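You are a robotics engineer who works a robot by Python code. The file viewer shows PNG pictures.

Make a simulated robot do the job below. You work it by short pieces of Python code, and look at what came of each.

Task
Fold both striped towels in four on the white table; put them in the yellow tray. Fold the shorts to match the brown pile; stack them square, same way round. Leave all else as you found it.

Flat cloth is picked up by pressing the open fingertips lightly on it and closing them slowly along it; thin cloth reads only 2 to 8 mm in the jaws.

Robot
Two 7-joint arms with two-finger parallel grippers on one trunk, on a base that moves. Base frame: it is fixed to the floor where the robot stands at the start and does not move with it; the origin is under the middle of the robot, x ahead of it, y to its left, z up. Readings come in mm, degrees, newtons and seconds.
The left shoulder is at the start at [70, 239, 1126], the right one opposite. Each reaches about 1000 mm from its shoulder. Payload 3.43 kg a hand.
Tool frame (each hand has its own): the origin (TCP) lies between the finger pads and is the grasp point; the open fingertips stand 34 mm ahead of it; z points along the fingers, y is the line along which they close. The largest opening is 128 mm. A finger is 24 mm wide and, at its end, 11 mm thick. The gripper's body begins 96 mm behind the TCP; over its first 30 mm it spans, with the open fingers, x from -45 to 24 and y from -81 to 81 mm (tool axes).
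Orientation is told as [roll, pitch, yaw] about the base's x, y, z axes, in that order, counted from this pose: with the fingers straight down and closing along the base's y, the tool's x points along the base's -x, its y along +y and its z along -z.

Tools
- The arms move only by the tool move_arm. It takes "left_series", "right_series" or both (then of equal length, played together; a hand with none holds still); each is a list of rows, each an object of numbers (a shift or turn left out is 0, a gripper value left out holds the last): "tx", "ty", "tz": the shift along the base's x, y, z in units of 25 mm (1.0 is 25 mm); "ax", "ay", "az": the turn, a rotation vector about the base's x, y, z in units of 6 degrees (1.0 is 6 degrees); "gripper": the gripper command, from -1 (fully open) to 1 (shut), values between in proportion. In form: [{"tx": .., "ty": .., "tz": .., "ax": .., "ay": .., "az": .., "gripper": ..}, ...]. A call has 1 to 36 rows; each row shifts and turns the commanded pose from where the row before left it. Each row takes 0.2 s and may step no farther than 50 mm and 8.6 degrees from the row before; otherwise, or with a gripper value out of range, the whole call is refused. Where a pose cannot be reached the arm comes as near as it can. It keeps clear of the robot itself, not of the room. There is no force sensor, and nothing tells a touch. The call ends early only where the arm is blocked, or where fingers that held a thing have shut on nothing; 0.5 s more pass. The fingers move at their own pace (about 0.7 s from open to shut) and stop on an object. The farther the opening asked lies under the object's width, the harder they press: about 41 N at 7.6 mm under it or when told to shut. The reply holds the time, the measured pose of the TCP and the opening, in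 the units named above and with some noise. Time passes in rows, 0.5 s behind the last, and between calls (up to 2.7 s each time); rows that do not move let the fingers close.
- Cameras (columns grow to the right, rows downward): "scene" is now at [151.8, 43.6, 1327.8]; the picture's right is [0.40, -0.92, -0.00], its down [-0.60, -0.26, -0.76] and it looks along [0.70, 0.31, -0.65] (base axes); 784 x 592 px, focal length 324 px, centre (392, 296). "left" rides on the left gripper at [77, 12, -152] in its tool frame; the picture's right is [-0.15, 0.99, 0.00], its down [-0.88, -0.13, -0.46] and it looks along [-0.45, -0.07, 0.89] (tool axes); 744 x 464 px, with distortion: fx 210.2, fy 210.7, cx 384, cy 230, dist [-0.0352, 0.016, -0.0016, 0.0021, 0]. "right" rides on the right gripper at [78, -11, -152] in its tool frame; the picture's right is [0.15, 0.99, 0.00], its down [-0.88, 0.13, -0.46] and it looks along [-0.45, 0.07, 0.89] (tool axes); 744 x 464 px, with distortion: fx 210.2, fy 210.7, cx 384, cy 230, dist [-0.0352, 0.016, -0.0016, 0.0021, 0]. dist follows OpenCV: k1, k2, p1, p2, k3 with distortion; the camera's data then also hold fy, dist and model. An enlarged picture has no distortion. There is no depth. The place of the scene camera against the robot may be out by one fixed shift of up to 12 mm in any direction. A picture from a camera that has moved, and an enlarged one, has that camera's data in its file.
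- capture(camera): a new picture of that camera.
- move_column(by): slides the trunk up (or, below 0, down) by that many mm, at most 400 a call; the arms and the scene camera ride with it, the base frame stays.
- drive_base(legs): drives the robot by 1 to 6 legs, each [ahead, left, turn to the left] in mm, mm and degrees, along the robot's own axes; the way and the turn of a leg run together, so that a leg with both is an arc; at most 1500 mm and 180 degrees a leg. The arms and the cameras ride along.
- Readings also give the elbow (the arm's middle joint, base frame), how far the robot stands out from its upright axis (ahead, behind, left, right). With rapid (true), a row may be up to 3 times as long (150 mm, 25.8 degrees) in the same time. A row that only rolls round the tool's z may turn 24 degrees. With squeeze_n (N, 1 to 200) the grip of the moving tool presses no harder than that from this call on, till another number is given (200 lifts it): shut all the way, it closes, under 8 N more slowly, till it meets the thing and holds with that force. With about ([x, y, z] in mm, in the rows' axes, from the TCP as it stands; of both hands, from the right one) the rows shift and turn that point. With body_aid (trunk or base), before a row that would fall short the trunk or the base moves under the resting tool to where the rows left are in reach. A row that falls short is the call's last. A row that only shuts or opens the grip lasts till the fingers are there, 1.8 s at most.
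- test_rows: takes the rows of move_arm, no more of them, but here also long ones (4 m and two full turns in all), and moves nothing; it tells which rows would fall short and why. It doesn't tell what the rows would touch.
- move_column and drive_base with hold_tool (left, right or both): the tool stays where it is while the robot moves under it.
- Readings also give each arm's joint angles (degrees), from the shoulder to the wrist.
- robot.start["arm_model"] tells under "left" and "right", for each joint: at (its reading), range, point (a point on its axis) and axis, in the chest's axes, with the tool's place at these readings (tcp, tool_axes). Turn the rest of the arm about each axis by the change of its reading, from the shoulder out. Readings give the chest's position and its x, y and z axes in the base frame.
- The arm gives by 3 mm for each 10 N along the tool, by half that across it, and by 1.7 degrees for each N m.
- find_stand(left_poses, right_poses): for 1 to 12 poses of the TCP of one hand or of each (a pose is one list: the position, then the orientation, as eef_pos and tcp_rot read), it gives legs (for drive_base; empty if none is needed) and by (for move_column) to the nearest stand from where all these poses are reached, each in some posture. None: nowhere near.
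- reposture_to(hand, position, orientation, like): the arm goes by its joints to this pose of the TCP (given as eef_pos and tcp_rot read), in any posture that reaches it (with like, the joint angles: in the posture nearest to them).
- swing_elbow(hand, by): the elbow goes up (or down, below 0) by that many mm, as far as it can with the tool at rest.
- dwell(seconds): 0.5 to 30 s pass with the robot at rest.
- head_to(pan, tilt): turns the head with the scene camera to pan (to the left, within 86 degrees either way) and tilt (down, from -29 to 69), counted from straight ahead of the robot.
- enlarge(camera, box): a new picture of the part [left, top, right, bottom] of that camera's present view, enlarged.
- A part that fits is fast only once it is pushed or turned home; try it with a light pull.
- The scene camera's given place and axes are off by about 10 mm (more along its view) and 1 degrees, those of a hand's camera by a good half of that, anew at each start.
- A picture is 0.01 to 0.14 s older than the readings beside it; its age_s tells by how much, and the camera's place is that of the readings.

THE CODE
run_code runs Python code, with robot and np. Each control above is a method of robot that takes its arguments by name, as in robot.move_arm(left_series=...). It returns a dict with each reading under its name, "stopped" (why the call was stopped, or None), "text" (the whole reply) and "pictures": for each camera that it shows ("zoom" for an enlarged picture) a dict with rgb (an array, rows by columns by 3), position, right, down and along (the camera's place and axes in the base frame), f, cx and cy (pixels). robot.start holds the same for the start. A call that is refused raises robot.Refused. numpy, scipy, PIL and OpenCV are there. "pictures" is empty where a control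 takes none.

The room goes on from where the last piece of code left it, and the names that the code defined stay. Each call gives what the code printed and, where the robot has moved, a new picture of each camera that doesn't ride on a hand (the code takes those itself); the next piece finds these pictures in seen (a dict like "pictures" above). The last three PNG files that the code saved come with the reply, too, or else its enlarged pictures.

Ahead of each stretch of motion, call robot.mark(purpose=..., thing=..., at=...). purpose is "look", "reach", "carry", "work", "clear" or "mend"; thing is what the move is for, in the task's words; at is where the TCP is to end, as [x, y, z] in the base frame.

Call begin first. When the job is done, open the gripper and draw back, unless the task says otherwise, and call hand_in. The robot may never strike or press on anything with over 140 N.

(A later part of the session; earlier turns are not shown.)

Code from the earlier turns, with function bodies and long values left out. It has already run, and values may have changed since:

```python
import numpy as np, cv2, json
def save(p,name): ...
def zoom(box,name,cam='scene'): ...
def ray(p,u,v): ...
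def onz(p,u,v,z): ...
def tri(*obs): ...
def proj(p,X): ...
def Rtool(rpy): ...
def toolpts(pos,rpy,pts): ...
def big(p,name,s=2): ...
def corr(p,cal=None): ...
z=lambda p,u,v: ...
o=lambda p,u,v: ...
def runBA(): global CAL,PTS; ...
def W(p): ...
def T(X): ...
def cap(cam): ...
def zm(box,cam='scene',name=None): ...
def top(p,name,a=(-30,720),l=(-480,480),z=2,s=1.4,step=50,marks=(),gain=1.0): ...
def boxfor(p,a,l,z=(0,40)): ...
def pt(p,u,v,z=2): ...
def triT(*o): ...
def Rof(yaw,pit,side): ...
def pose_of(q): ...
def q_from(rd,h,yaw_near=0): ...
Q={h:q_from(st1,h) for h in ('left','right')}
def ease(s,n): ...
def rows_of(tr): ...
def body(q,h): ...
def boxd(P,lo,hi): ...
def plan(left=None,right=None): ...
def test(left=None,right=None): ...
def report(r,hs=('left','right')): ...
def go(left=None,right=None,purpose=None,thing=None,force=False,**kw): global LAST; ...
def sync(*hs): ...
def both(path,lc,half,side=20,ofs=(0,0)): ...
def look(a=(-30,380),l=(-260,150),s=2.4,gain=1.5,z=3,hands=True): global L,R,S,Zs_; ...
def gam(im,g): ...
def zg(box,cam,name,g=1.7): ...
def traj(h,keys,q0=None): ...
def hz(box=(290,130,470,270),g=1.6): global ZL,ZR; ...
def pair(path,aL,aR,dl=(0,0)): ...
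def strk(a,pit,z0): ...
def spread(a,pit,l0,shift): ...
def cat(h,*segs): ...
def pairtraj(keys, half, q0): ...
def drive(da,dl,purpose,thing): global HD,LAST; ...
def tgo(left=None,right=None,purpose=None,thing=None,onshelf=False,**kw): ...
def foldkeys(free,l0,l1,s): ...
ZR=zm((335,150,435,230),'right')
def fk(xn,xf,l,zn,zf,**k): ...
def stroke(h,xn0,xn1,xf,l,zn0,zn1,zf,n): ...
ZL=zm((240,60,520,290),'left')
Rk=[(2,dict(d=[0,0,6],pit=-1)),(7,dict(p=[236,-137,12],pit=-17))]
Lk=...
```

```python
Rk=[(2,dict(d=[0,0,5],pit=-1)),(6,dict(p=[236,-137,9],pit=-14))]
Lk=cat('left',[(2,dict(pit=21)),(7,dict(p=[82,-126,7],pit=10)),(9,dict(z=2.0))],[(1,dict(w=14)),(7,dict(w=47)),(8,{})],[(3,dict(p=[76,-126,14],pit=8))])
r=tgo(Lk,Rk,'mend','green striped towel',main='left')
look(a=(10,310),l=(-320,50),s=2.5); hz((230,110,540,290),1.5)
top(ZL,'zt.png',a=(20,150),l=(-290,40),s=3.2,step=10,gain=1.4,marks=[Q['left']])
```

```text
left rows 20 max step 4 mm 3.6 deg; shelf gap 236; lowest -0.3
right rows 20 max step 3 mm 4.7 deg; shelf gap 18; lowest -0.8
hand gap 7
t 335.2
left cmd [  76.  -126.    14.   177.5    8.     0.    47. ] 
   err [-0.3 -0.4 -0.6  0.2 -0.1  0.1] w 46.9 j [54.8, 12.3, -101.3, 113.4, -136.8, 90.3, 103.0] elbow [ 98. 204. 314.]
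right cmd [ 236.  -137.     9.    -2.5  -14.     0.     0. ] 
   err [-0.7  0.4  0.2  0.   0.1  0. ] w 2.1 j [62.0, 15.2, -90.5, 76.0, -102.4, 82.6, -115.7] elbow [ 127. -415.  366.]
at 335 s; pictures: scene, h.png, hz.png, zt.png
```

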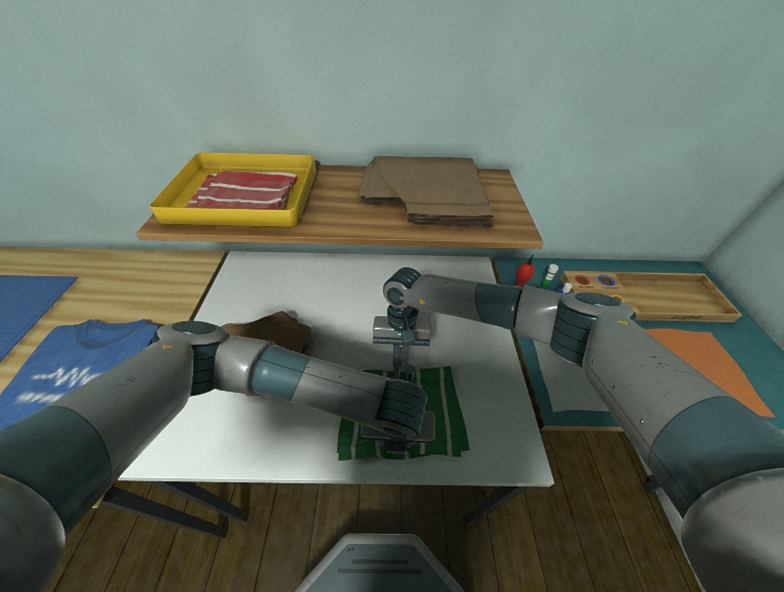

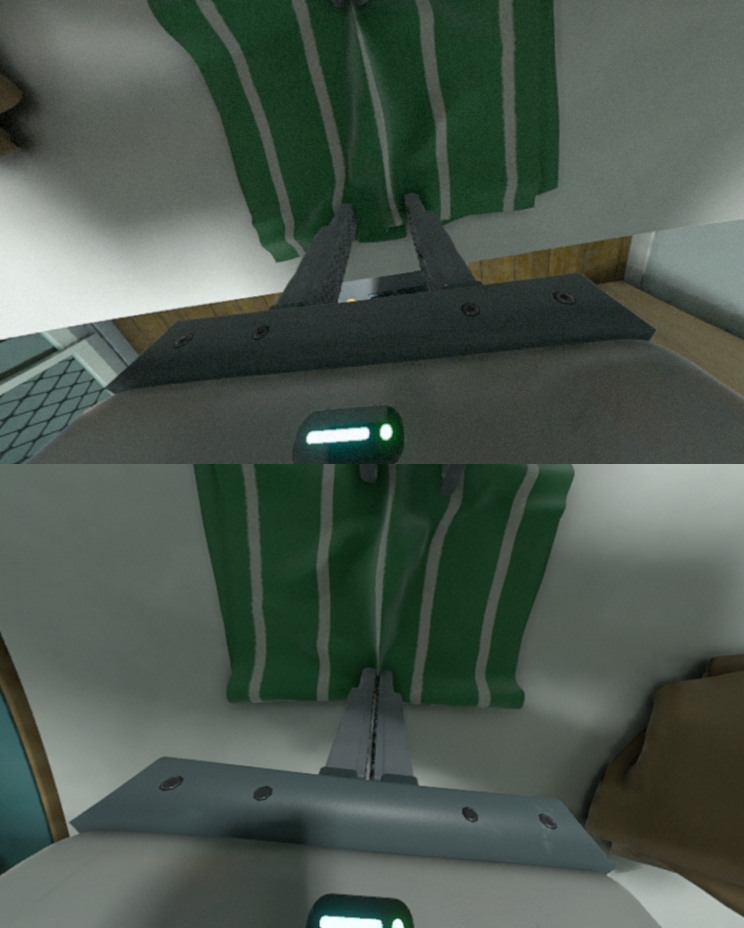

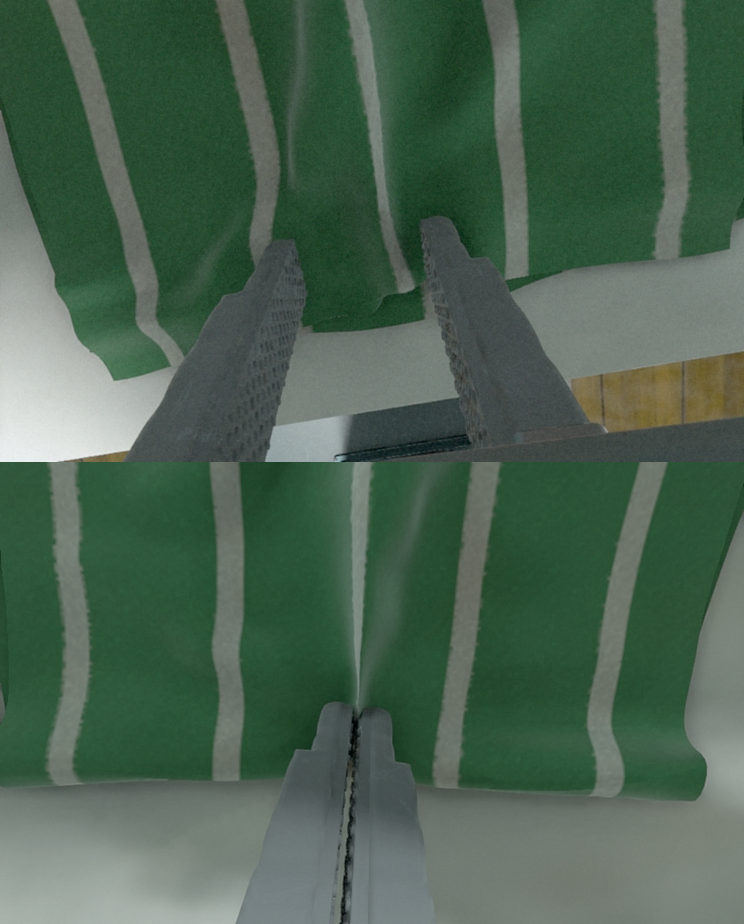

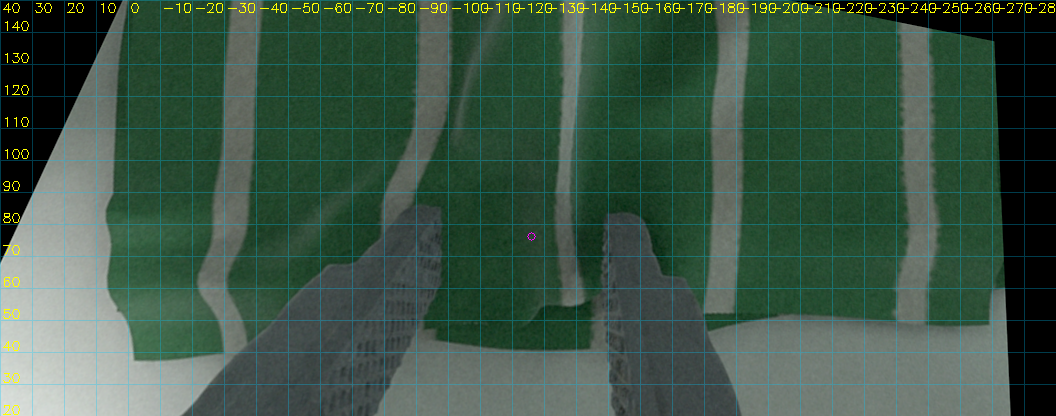

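```python
def fl(a,ll,lr,zl,zr,**k):
    w=ll-lr
    return dict(p=[a,(ll+lr)/2,(zl+zr)/2],w=w,side=np.degrees(np.arcsin((zl-zr)/(w+11))),**k)
Lk=cat('left',[(3,fl(66,-104,-153,9,11,pit=2,yaw=180)),(6,fl(65,-104,-153,-1.2,1.0))],[(i,fl(65,-104,-153-23*i/6,-1.2,1.0)) for i in range(1,7)])
r=tgo(Lk,None,'mend','green striped towel')
look(a=(10,310),l=(-320,50),s=2.5); hz((200,110,570,290),1.5)
top(ZL,'zt.png',a=(20,150),l=(-310,30),s=3.0,step=20,gain=1.4,marks=[Q['left']])
```

```text
left rows 12 max step 4 mm 2.4 deg; shelf gap 225; lowest -1.8
hand gap 8
t 337.9
left cmd [  65.  -140.    -0.1  180.     2.    -1.5   72. ] 
   err [-0.   1.4  3.   0.  -0.2  0.7] w 72.1 j [53.9, 11.6, -99.3, 109.4, -131.0, 87.2, 101.7] elbow [ 95. 199. 310.]
at 338 s; pictures: scene, h.png, hz.png, zt.png
```

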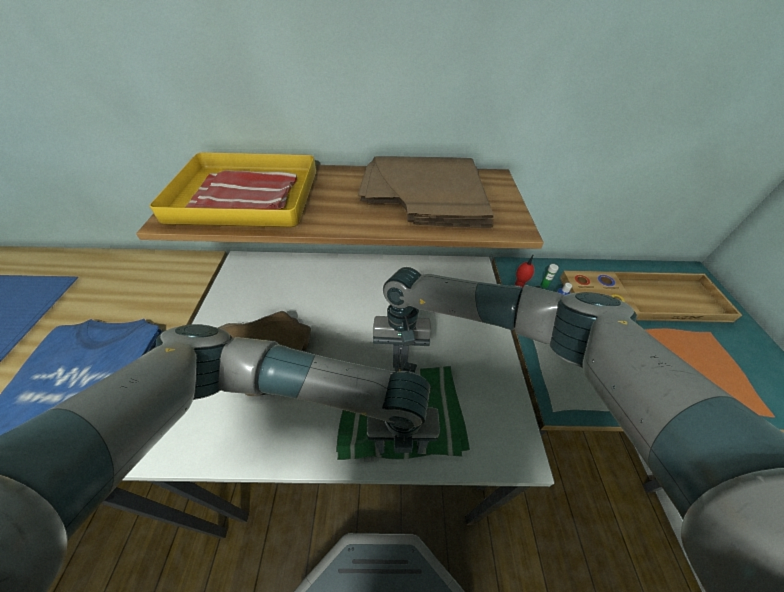

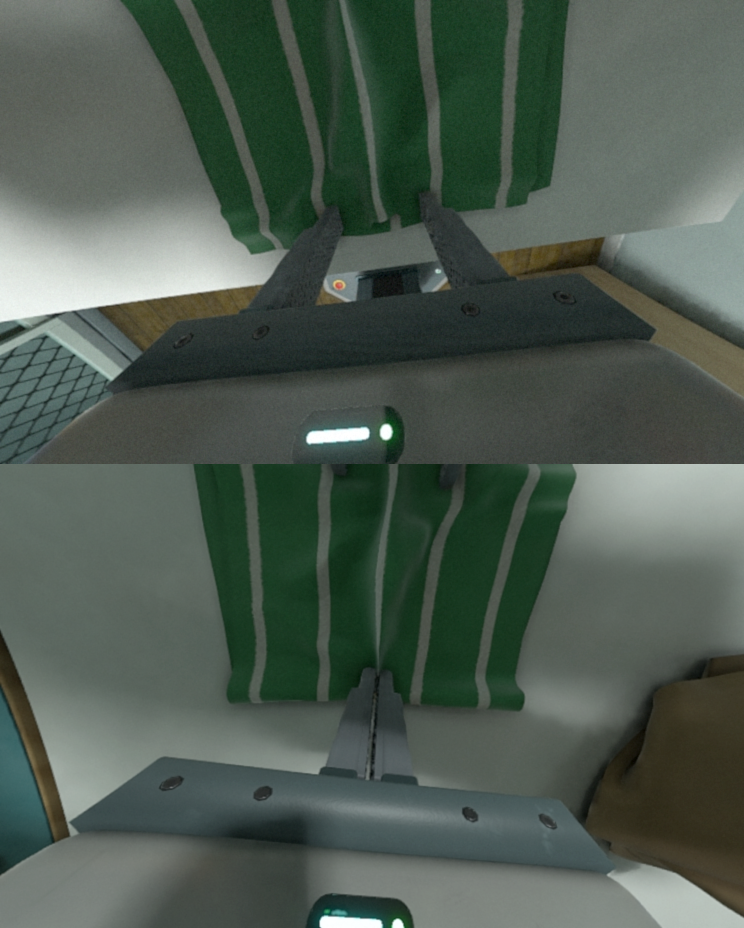

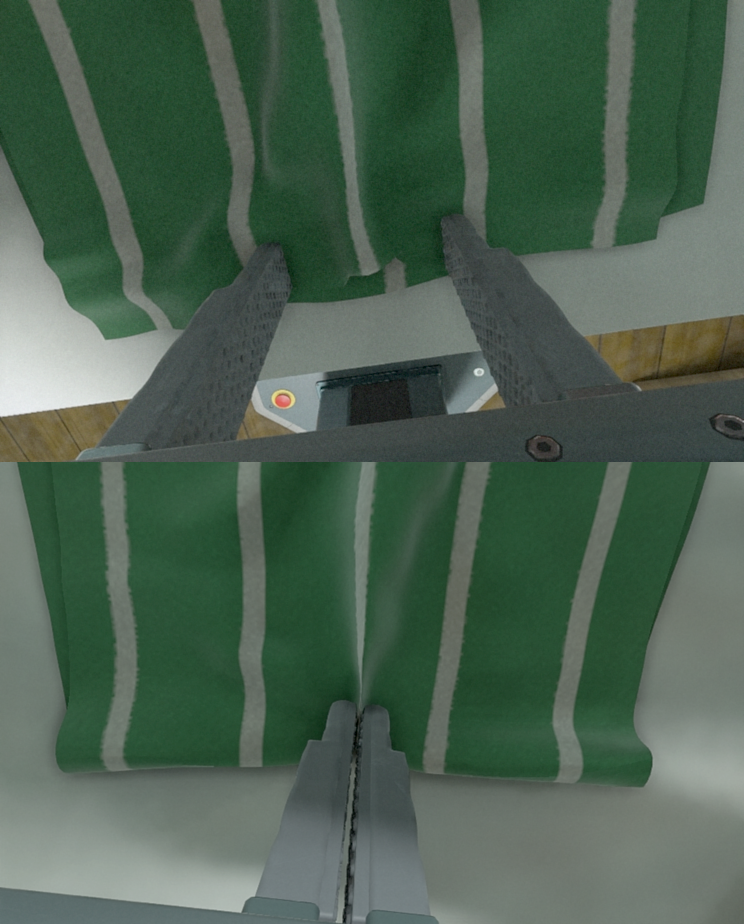

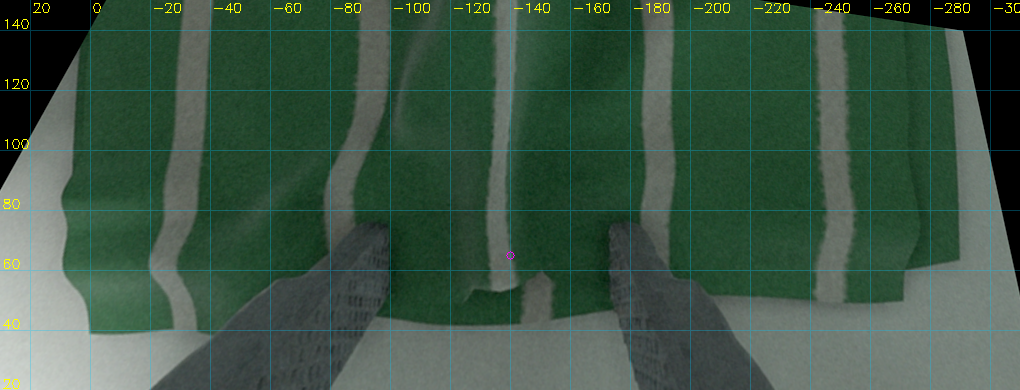

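```python
Lk=cat('left',[(2,fl(65,-104,-176,-0.8,-0.3))],[(i,fl(65,-104,-176-21*i/6,-0.8,-0.3)) for i in range(1,7)])
r=tgo(Lk,None,'mend','green striped towel')
hz((200,110,570,290),1.5)
top(ZL,'zt.png',a=(20,150),l=(-310,30),s=3.0,step=20,gain=1.4,marks=[Q['left']])
```

```text
left rows 8 max step 2 mm 0.6 deg; shelf gap 228; lowest -1.8
hand gap 23
t 340.0
left cmd [  65.  -150.5   -0.6  180.     2.    -0.3   93. ] 
   err [ 0.2  0.8  3.   0.1 -0.2  0.2] w 92.8 j [53.8, 9.7, -99.2, 107.7, -130.6, 88.0, 101.8] elbow [ 96. 185. 308.]
at 340 s; pictures: scene, hz.png, zt.png
```

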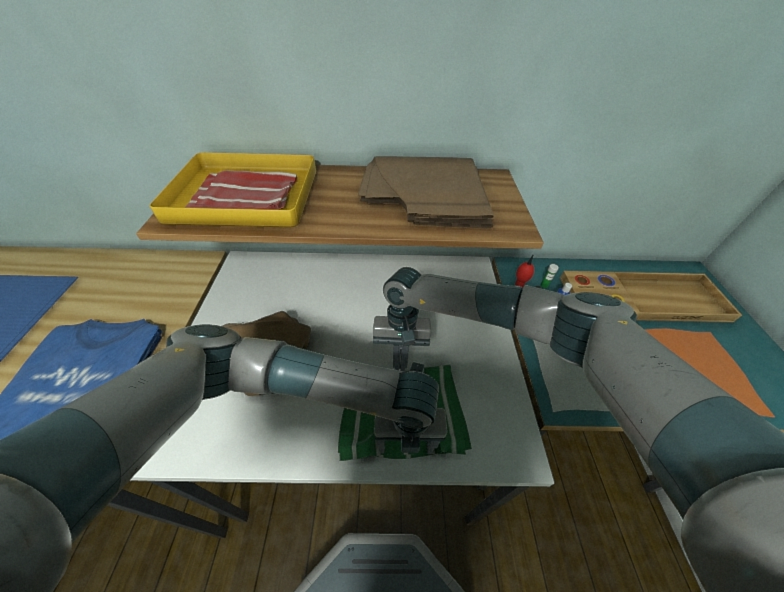

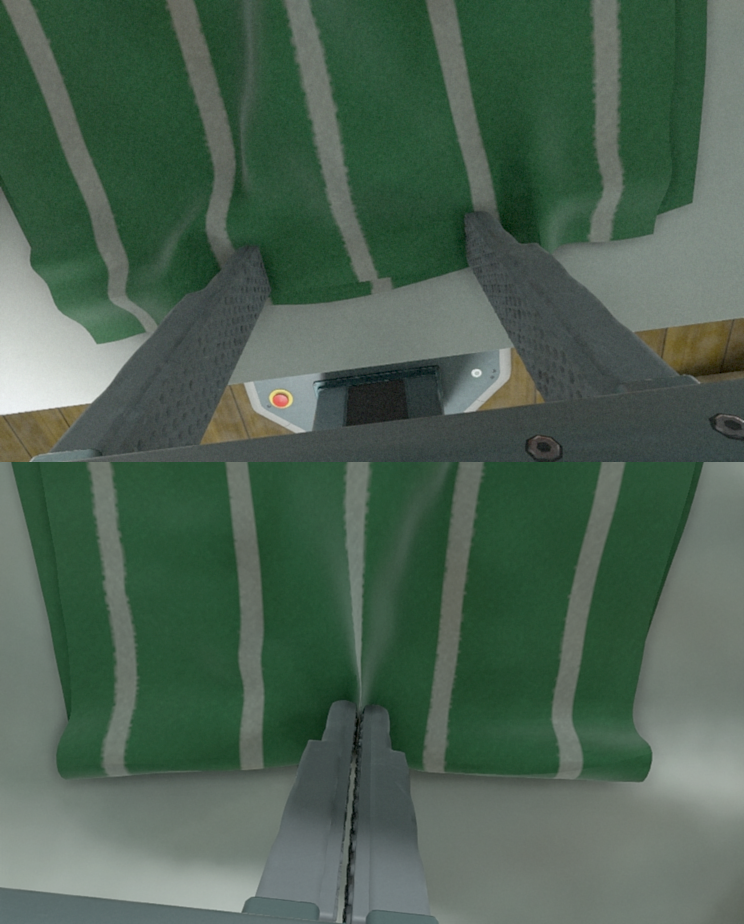

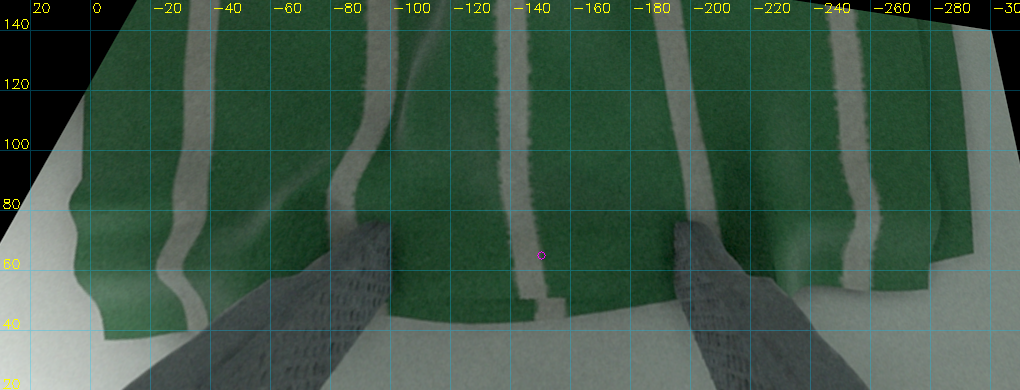

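```python
Lk=cat('left',[(2,dict(d=[0,0,8])),(5,dict(p=[62,-145,7],w=64,pit=0.5,side=0)),(8,dict(z=-3.0))],[(1,{}),(8,dict(w=34))])
r=tgo(Lk,None,'mend','green striped towel')
hz((200,110,570,290),1.5)
top(ZL,'zt.png',a=(20,150),l=(-310,30),s=3.0,step=20,gain=1.4,marks=[Q['left']])
```

```text
left rows 16 max step 5 mm 0.4 deg; shelf gap 224; lowest -3.1
hand gap 21
t 344.7
left cmd [  62.  -145.    -3.   180.     0.5    0.    34. ] 
   err [-0.7 -0.4  5.1 -0.  -0.1 -0.2] w 33.6 j [53.6, 10.4, -98.7, 107.9, -129.4, 87.8, 100.9] elbow [ 94. 190. 306.]
at 345 s; pictures: scene, hz.png, zt.png
```

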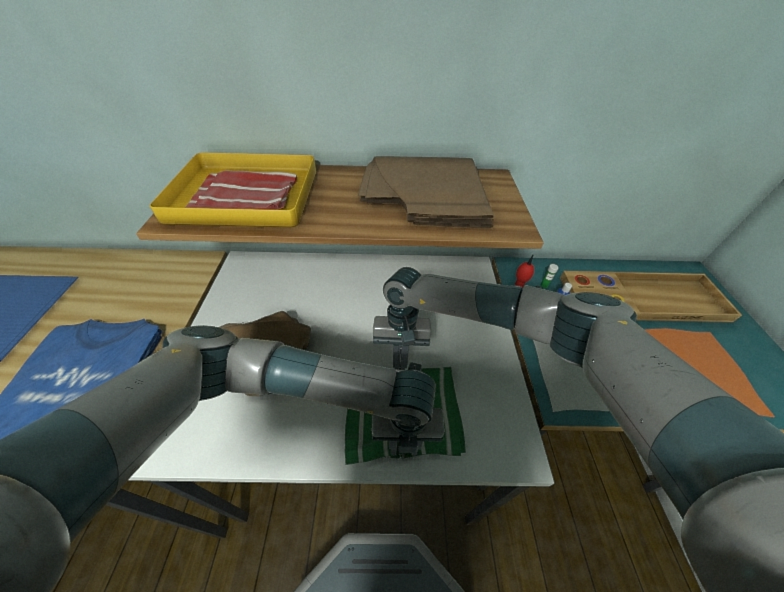

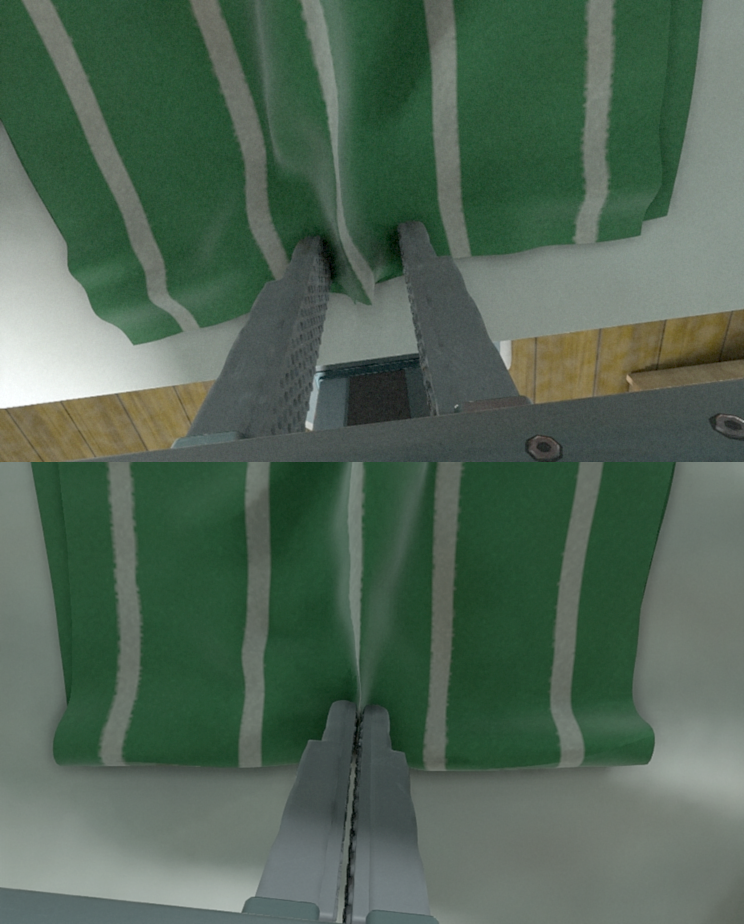

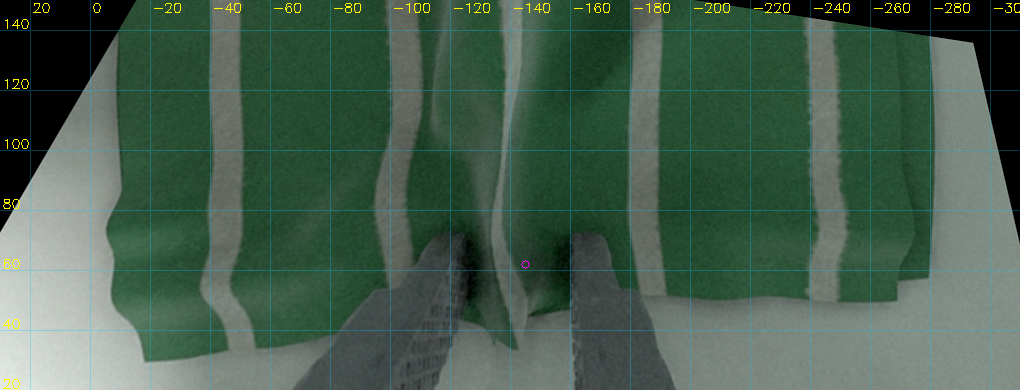

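```python
Lk=[(5,dict(w=14)),(6,dict(w=0)),(8,{})]
r=tgo(Lk,None,'mend','green striped towel')
Lk=[(2,dict(d=[0,0,9],pit=1)),(8,dict(p=[64,-143,52],pit=10))]
Rk=[(2,dict(d=[0,0,4])),(8,dict(p=[236,-139,58],pit=-13,yaw=0))]
r=tgo(Lk,Rk,'work','green striped towel')
look(a=(10,310),l=(-320,50),s=2.5); hz((200,110,570,290),1.5)
```

```text
left rows 8 max step 0 mm 0.0 deg; shelf gap 227; lowest -3.1
hand gap 21
t 352.3
left cmd [  62.  -145.    -3.   180.     0.5    0.     0. ] 
   err [-0.5 -0.1  5.1 -0.1 -0.2 -0.1] w 5.2 j [53.6, 10.3, -98.7, 107.7, -129.2, 87.9, 100.7] elbow [ 95. 190. 306.]
left rows 8 max step 9 mm 2.3 deg; shelf gap 226; lowest -3.1
right rows 8 max step 11 mm 0.4 deg; shelf gap 18; lowest 6.0
hand gap 19
t 354.5
left cmd [  64. -143.   52.  180.   10.    0.    0.] 
   err [-0.3 -0.2  0.  -0.1 -0.1 -0.2] w 4.5 j [56.5, 9.4, -100.4, 118.0, -136.0, 95.8, 109.9] elbow [107. 183. 324.]
right cmd [ 236. -139.   58.   -0.  -13.    0.    0.] 
   err [-0.8 -0.7 -0.5 -0.1  0.1  0. ] w 2.1 j [65.4, 17.5, -89.5, 82.9, -100.9, 85.5, -114.0] elbow [ 136. -432.  392.]
at 354 s; pictures: scene, z1.png, h.png, hz.png
```

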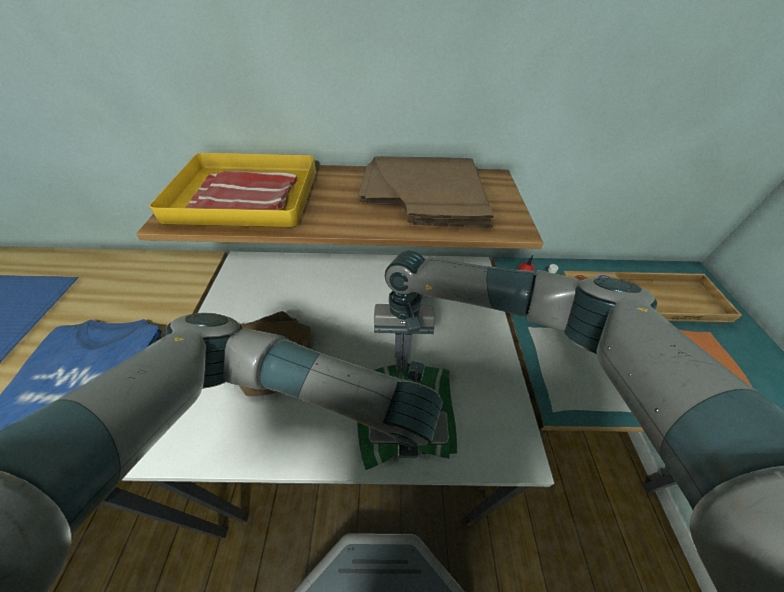

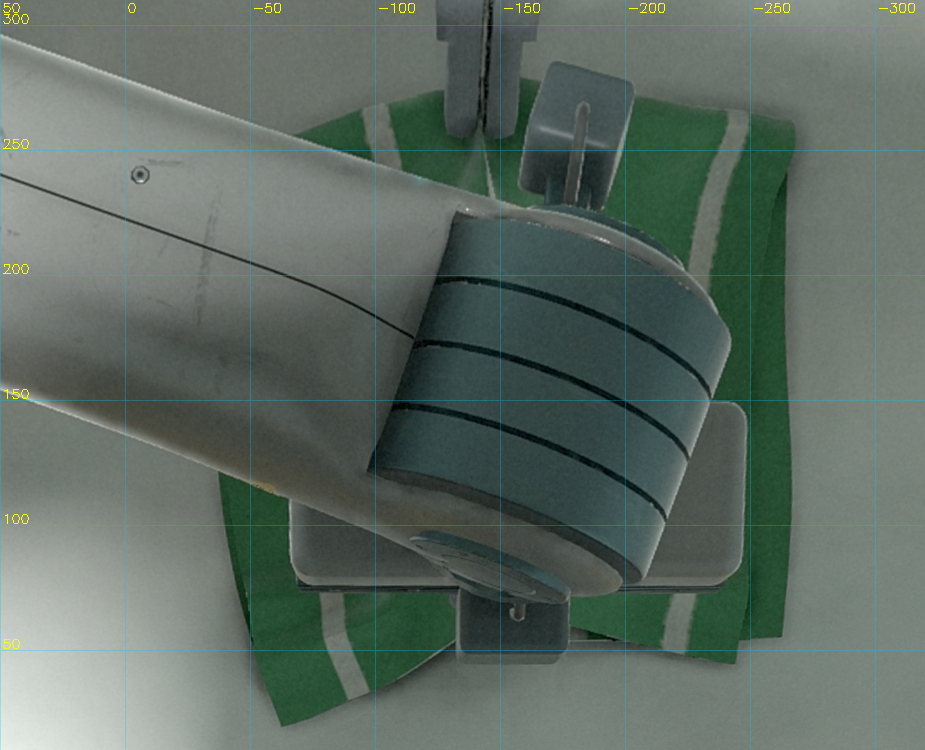

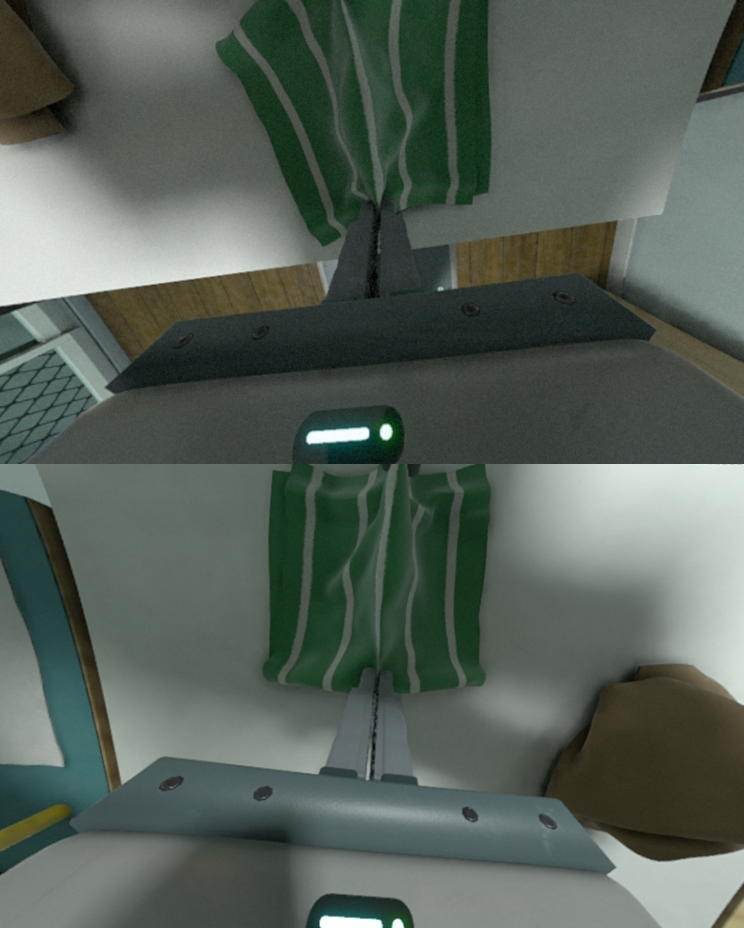

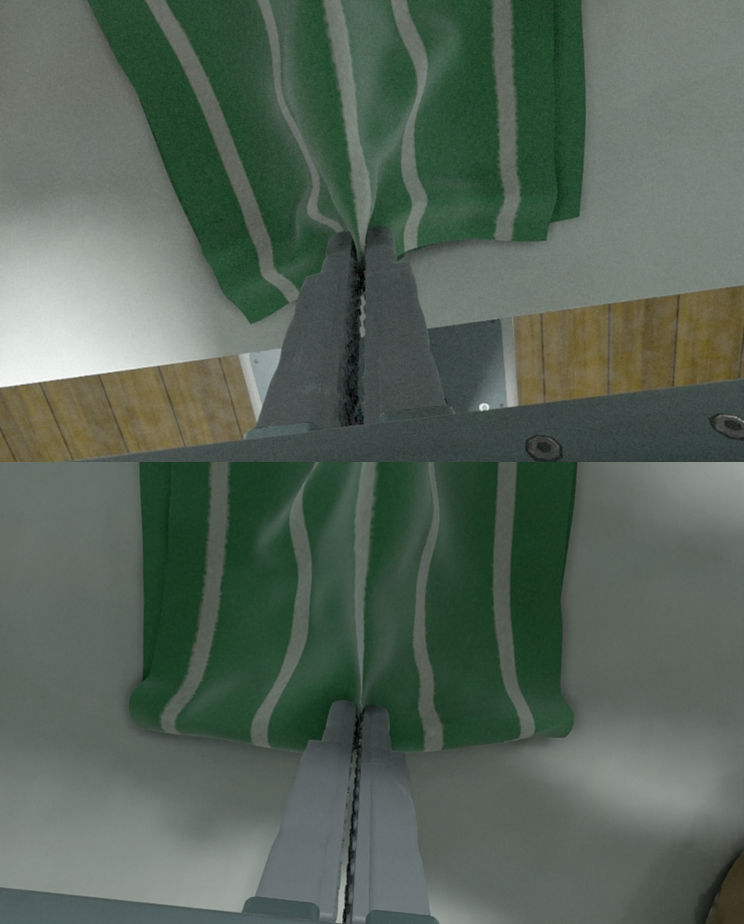

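```python
half2=84.5
keys=[(5,150,-141,125,-6,13,0),(12,135,-135,150,-45,14,0),(20,105,-130,146,-90,14,0)]
Lk,Rk=pairtraj(keys,half2,(0,150,-141,55,0,11.5,0))
ramp=np.clip(np.arange(21)/6,0,1); Lk[:,2]-=3*ramp; Rk[:,2]+=3*ramp
r=tgo(Lk,Rk,'work','green striped towel')
S=cap('scene'); Z=zg((310,330,490,470),'scene','z0.png',1.5); hz((200,60,570,290),1.5)
```

```text
left rows 20 max step 18 mm 6.8 deg; shelf gap 198; lowest 49.9
right rows 20 max step 18 mm 6.8 deg; shelf gap 33; lowest 55.3
hand gap 25
t 359.0
left cmd [105.  -45.5 143.   90.    0.  -14.    0. ] 
   err [0.5 0.3 0.  0.2 0.  0. ] w 4.5 j [83.7, 31.2, -112.1, 128.3, -113.8, 60.3, 12.3] elbow [131. 340. 512.]
right cmd [ 105.  -214.5  149.   -90.    -0.    14.     0. ] 
   err [-0.3 -0.3 -0.  -0.1  0.  -0.1] w 2.1 j [56.7, 44.1, -78.2, 131.8, -114.4, 82.6, -6.0] elbow [  35. -611.  390.]
at 359 s; pictures: scene, z0.png, hz.png
```

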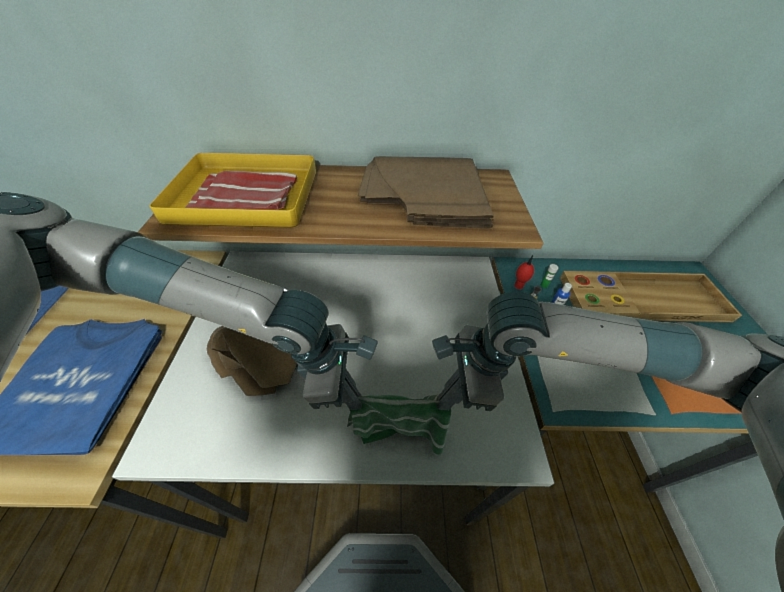

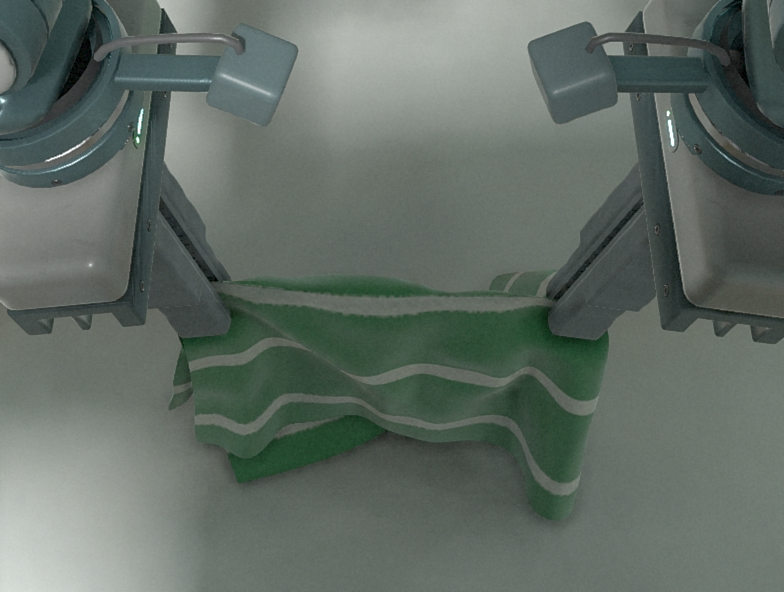

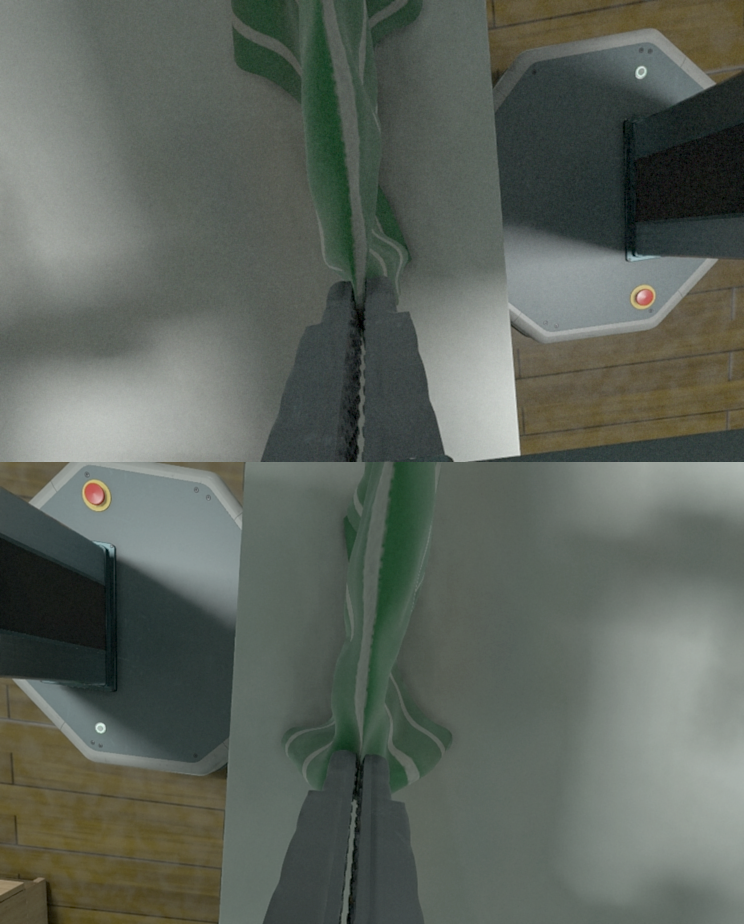

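```python
def pairrun(keys,half,q0,dz=3):
    Lk,Rk=pairtraj(keys,half,q0)
    n=len(Lk); ramp=np.clip(np.arange(n)/6,0,1); Lk[:,2]-=dz*ramp; Rk[:,2]+=dz*ramp
    return Lk,Rk
keys=[(6,12,-130,148,-90,14,-18),(9,-14,-130,124,-90,14,-25),(12,8,-130,94,-90,14,-25),(17,85,-130,60,-90,14,-25),(21,143,-130,33,-90,14,-25),(25,176,-130,17,-90,14,-25)]
Lk,Rk=pairrun(keys,half2,(0,105,-130,146,-90,14,0),dz=1.5)
r=tgo(Lk,Rk,'work','green striped towel')
look(a=(-10,240),l=(-280,20),s=3.0,z=6); hz((200,60,570,290),1.5)
```

```text
left rows 25 max step 18 mm 3.4 deg; shelf gap 39; lowest 8.1
right rows 25 max step 18 mm 3.4 deg; shelf gap 37; lowest 11.1
hand gap 33
t 366.0
left cmd [176.  -45.5  15.5  90.  -25.  -14.    0. ] 
   err [-0.3  0.1  0.   0.1  0.   0.1] w 4.5 j [70.7, 21.7, -108.9, 81.1, -73.6, 63.4, -38.7] elbow [136. 275. 420.]
right cmd [ 176.  -214.5   18.5  -90.   -25.    14.     0. ] 
   err [-1.1 -0.9 -0.3 -0.   0.1 -0.2] w 2.1 j [53.5, 30.6, -79.2, 84.5, -92.1, 83.3, -40.5] elbow [  68. -526.  340.]
at 366 s; pictures: scene, z1.png, h.png, hz.png
```

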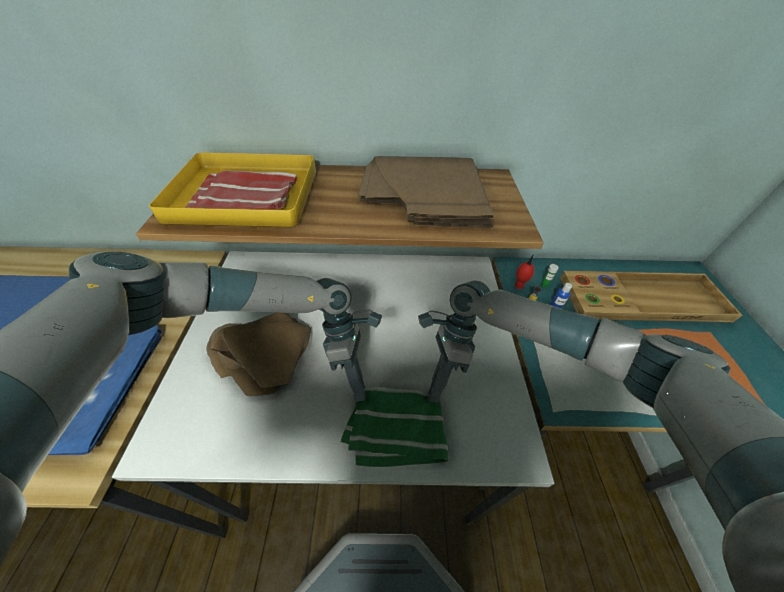

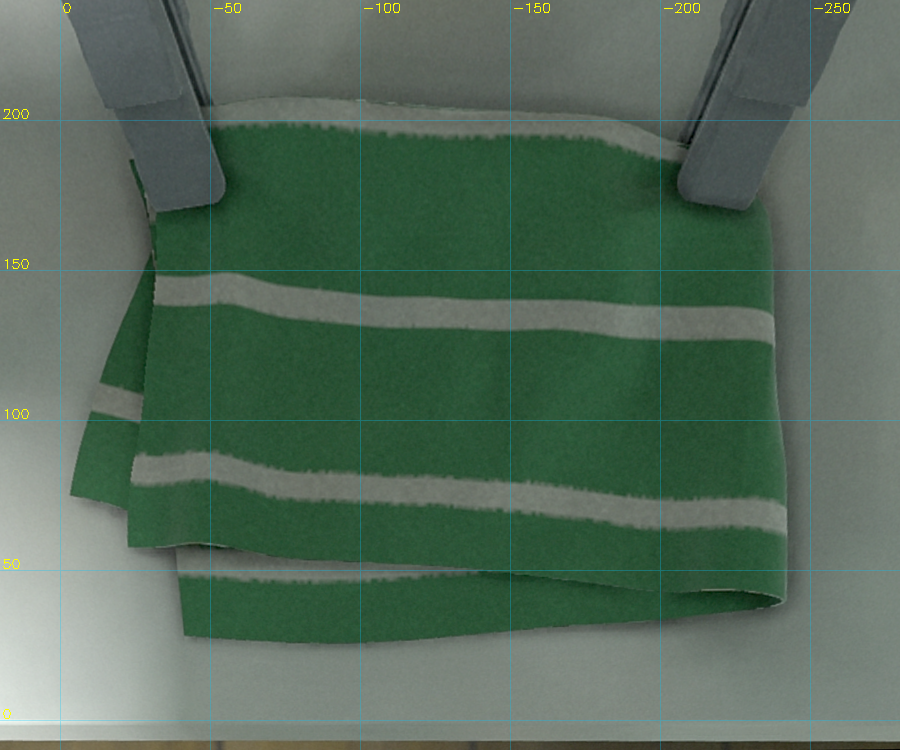

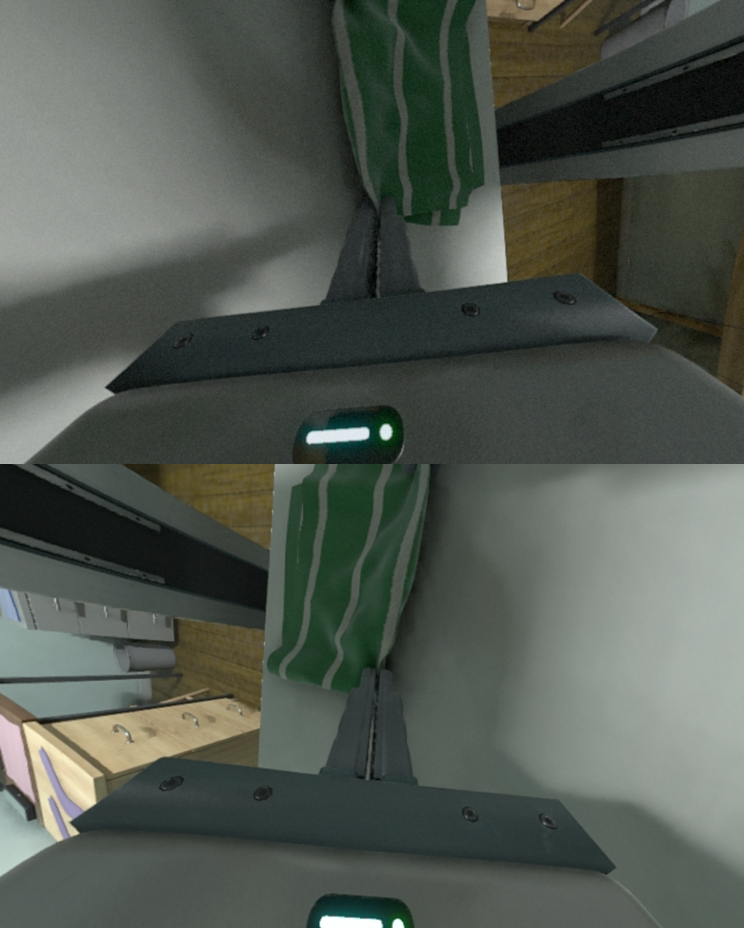

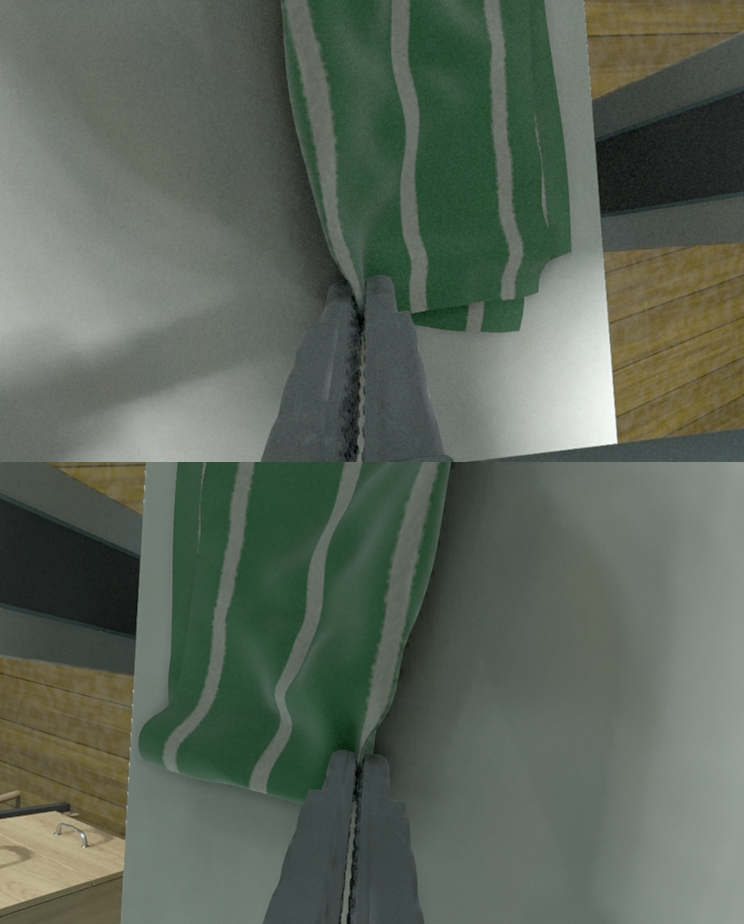

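```python
Za=zg((330,385,410,475),'scene','za.png',1.9)
ZL=zg((370,160,500,245),'left','zl.png',1.8)
Zb=zg((390,385,470,475),'scene','zb.png',1.9)
```

```text
at 366 s; pictures: za.png, zl.png, zb.png
```

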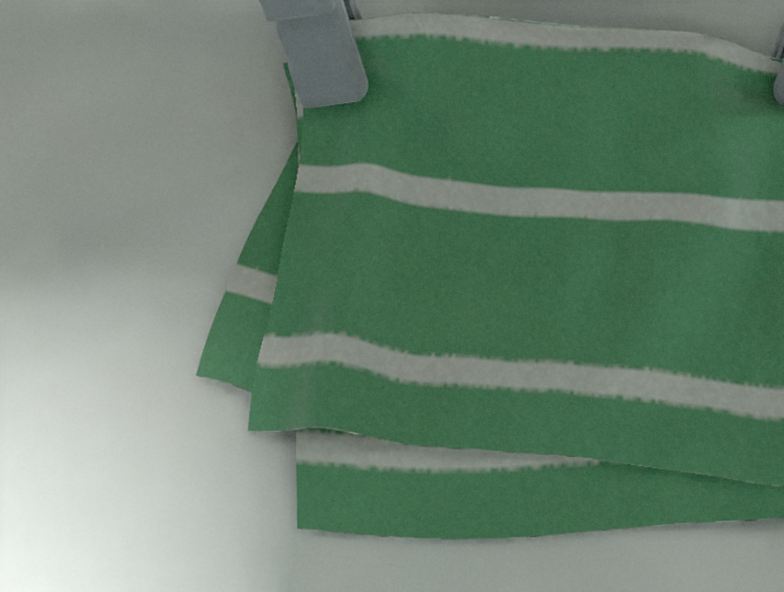

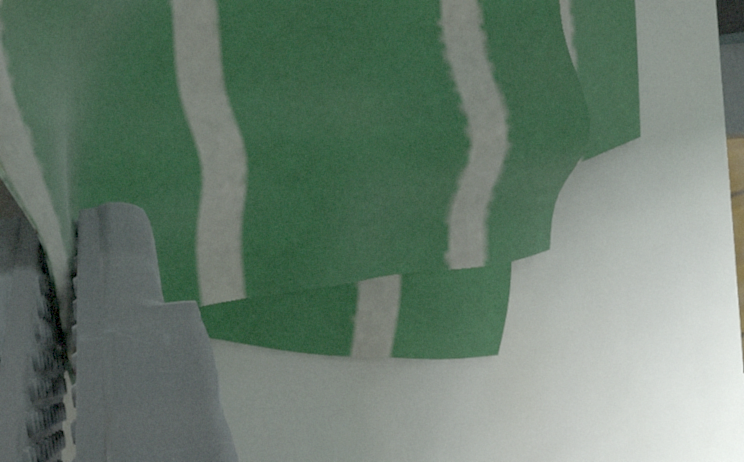

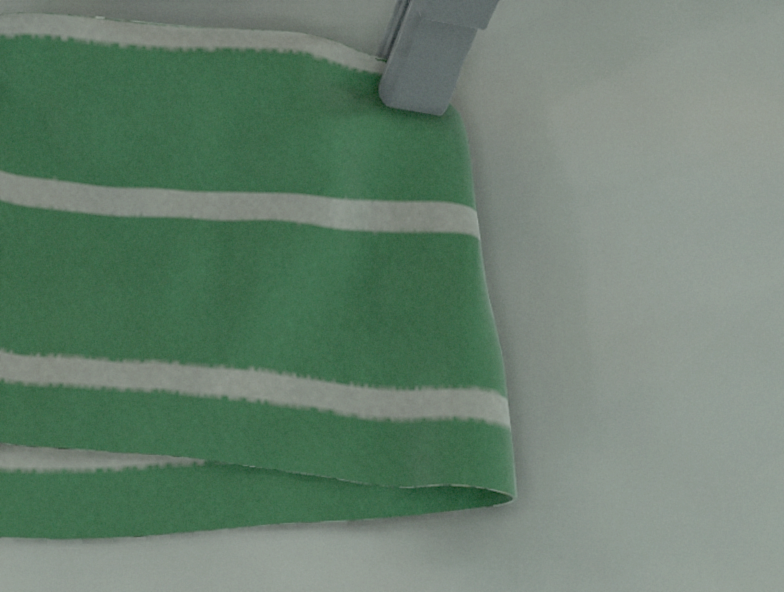

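```python
keys=[(4,165,-130,70,-90,14,-19),(9,168,-130,230,-90,14,-8),(18,195,-125,485,-90,14,3)]
Lk,Rk=pairtraj(keys,half2,(0,176,-130,17,-90,14,-25)); ramp=np.clip(np.arange(len(Lk))/6,0,1); Lk[:,2]-=3*ramp; Rk[:,2]+=3*ramp
r=tgo(Lk,Rk,'carry','green striped towel')
S=cap('scene'); Z=zg((300,170,500,330),'scene','z0.png',1.4); hz((200,40,570,290),1.5)
```

```text
left rows 18 max step 36 mm 2.4 deg; shelf gap 39; lowest 8.1
right rows 18 max step 36 mm 2.4 deg; shelf gap 37; lowest 11.1
hand gap 33
t 371.0
left cmd [195.  -40.5 482.   90.    3.  -14.    0. ] 
   err [-0.4 -0.2 -0.5 -0.1 -0.2 -0.1] w 4.5 j [115.7, 33.4, -93.2, 114.8, -66.8, 76.7, -9.0] elbow [ 92. 353. 726.]
right cmd [ 195.  -209.5  488.   -90.     3.    14.     0. ] 
   err [-0.8 -0.9 -0.3 -0.  -0.1 -0.2] w 2.1 j [95.2, 38.0, -64.8, 116.8, -74.0, 99.0, -7.0] elbow [ 108. -575.  612.]
at 371 s; pictures: scene, z0.png, hz.png
```

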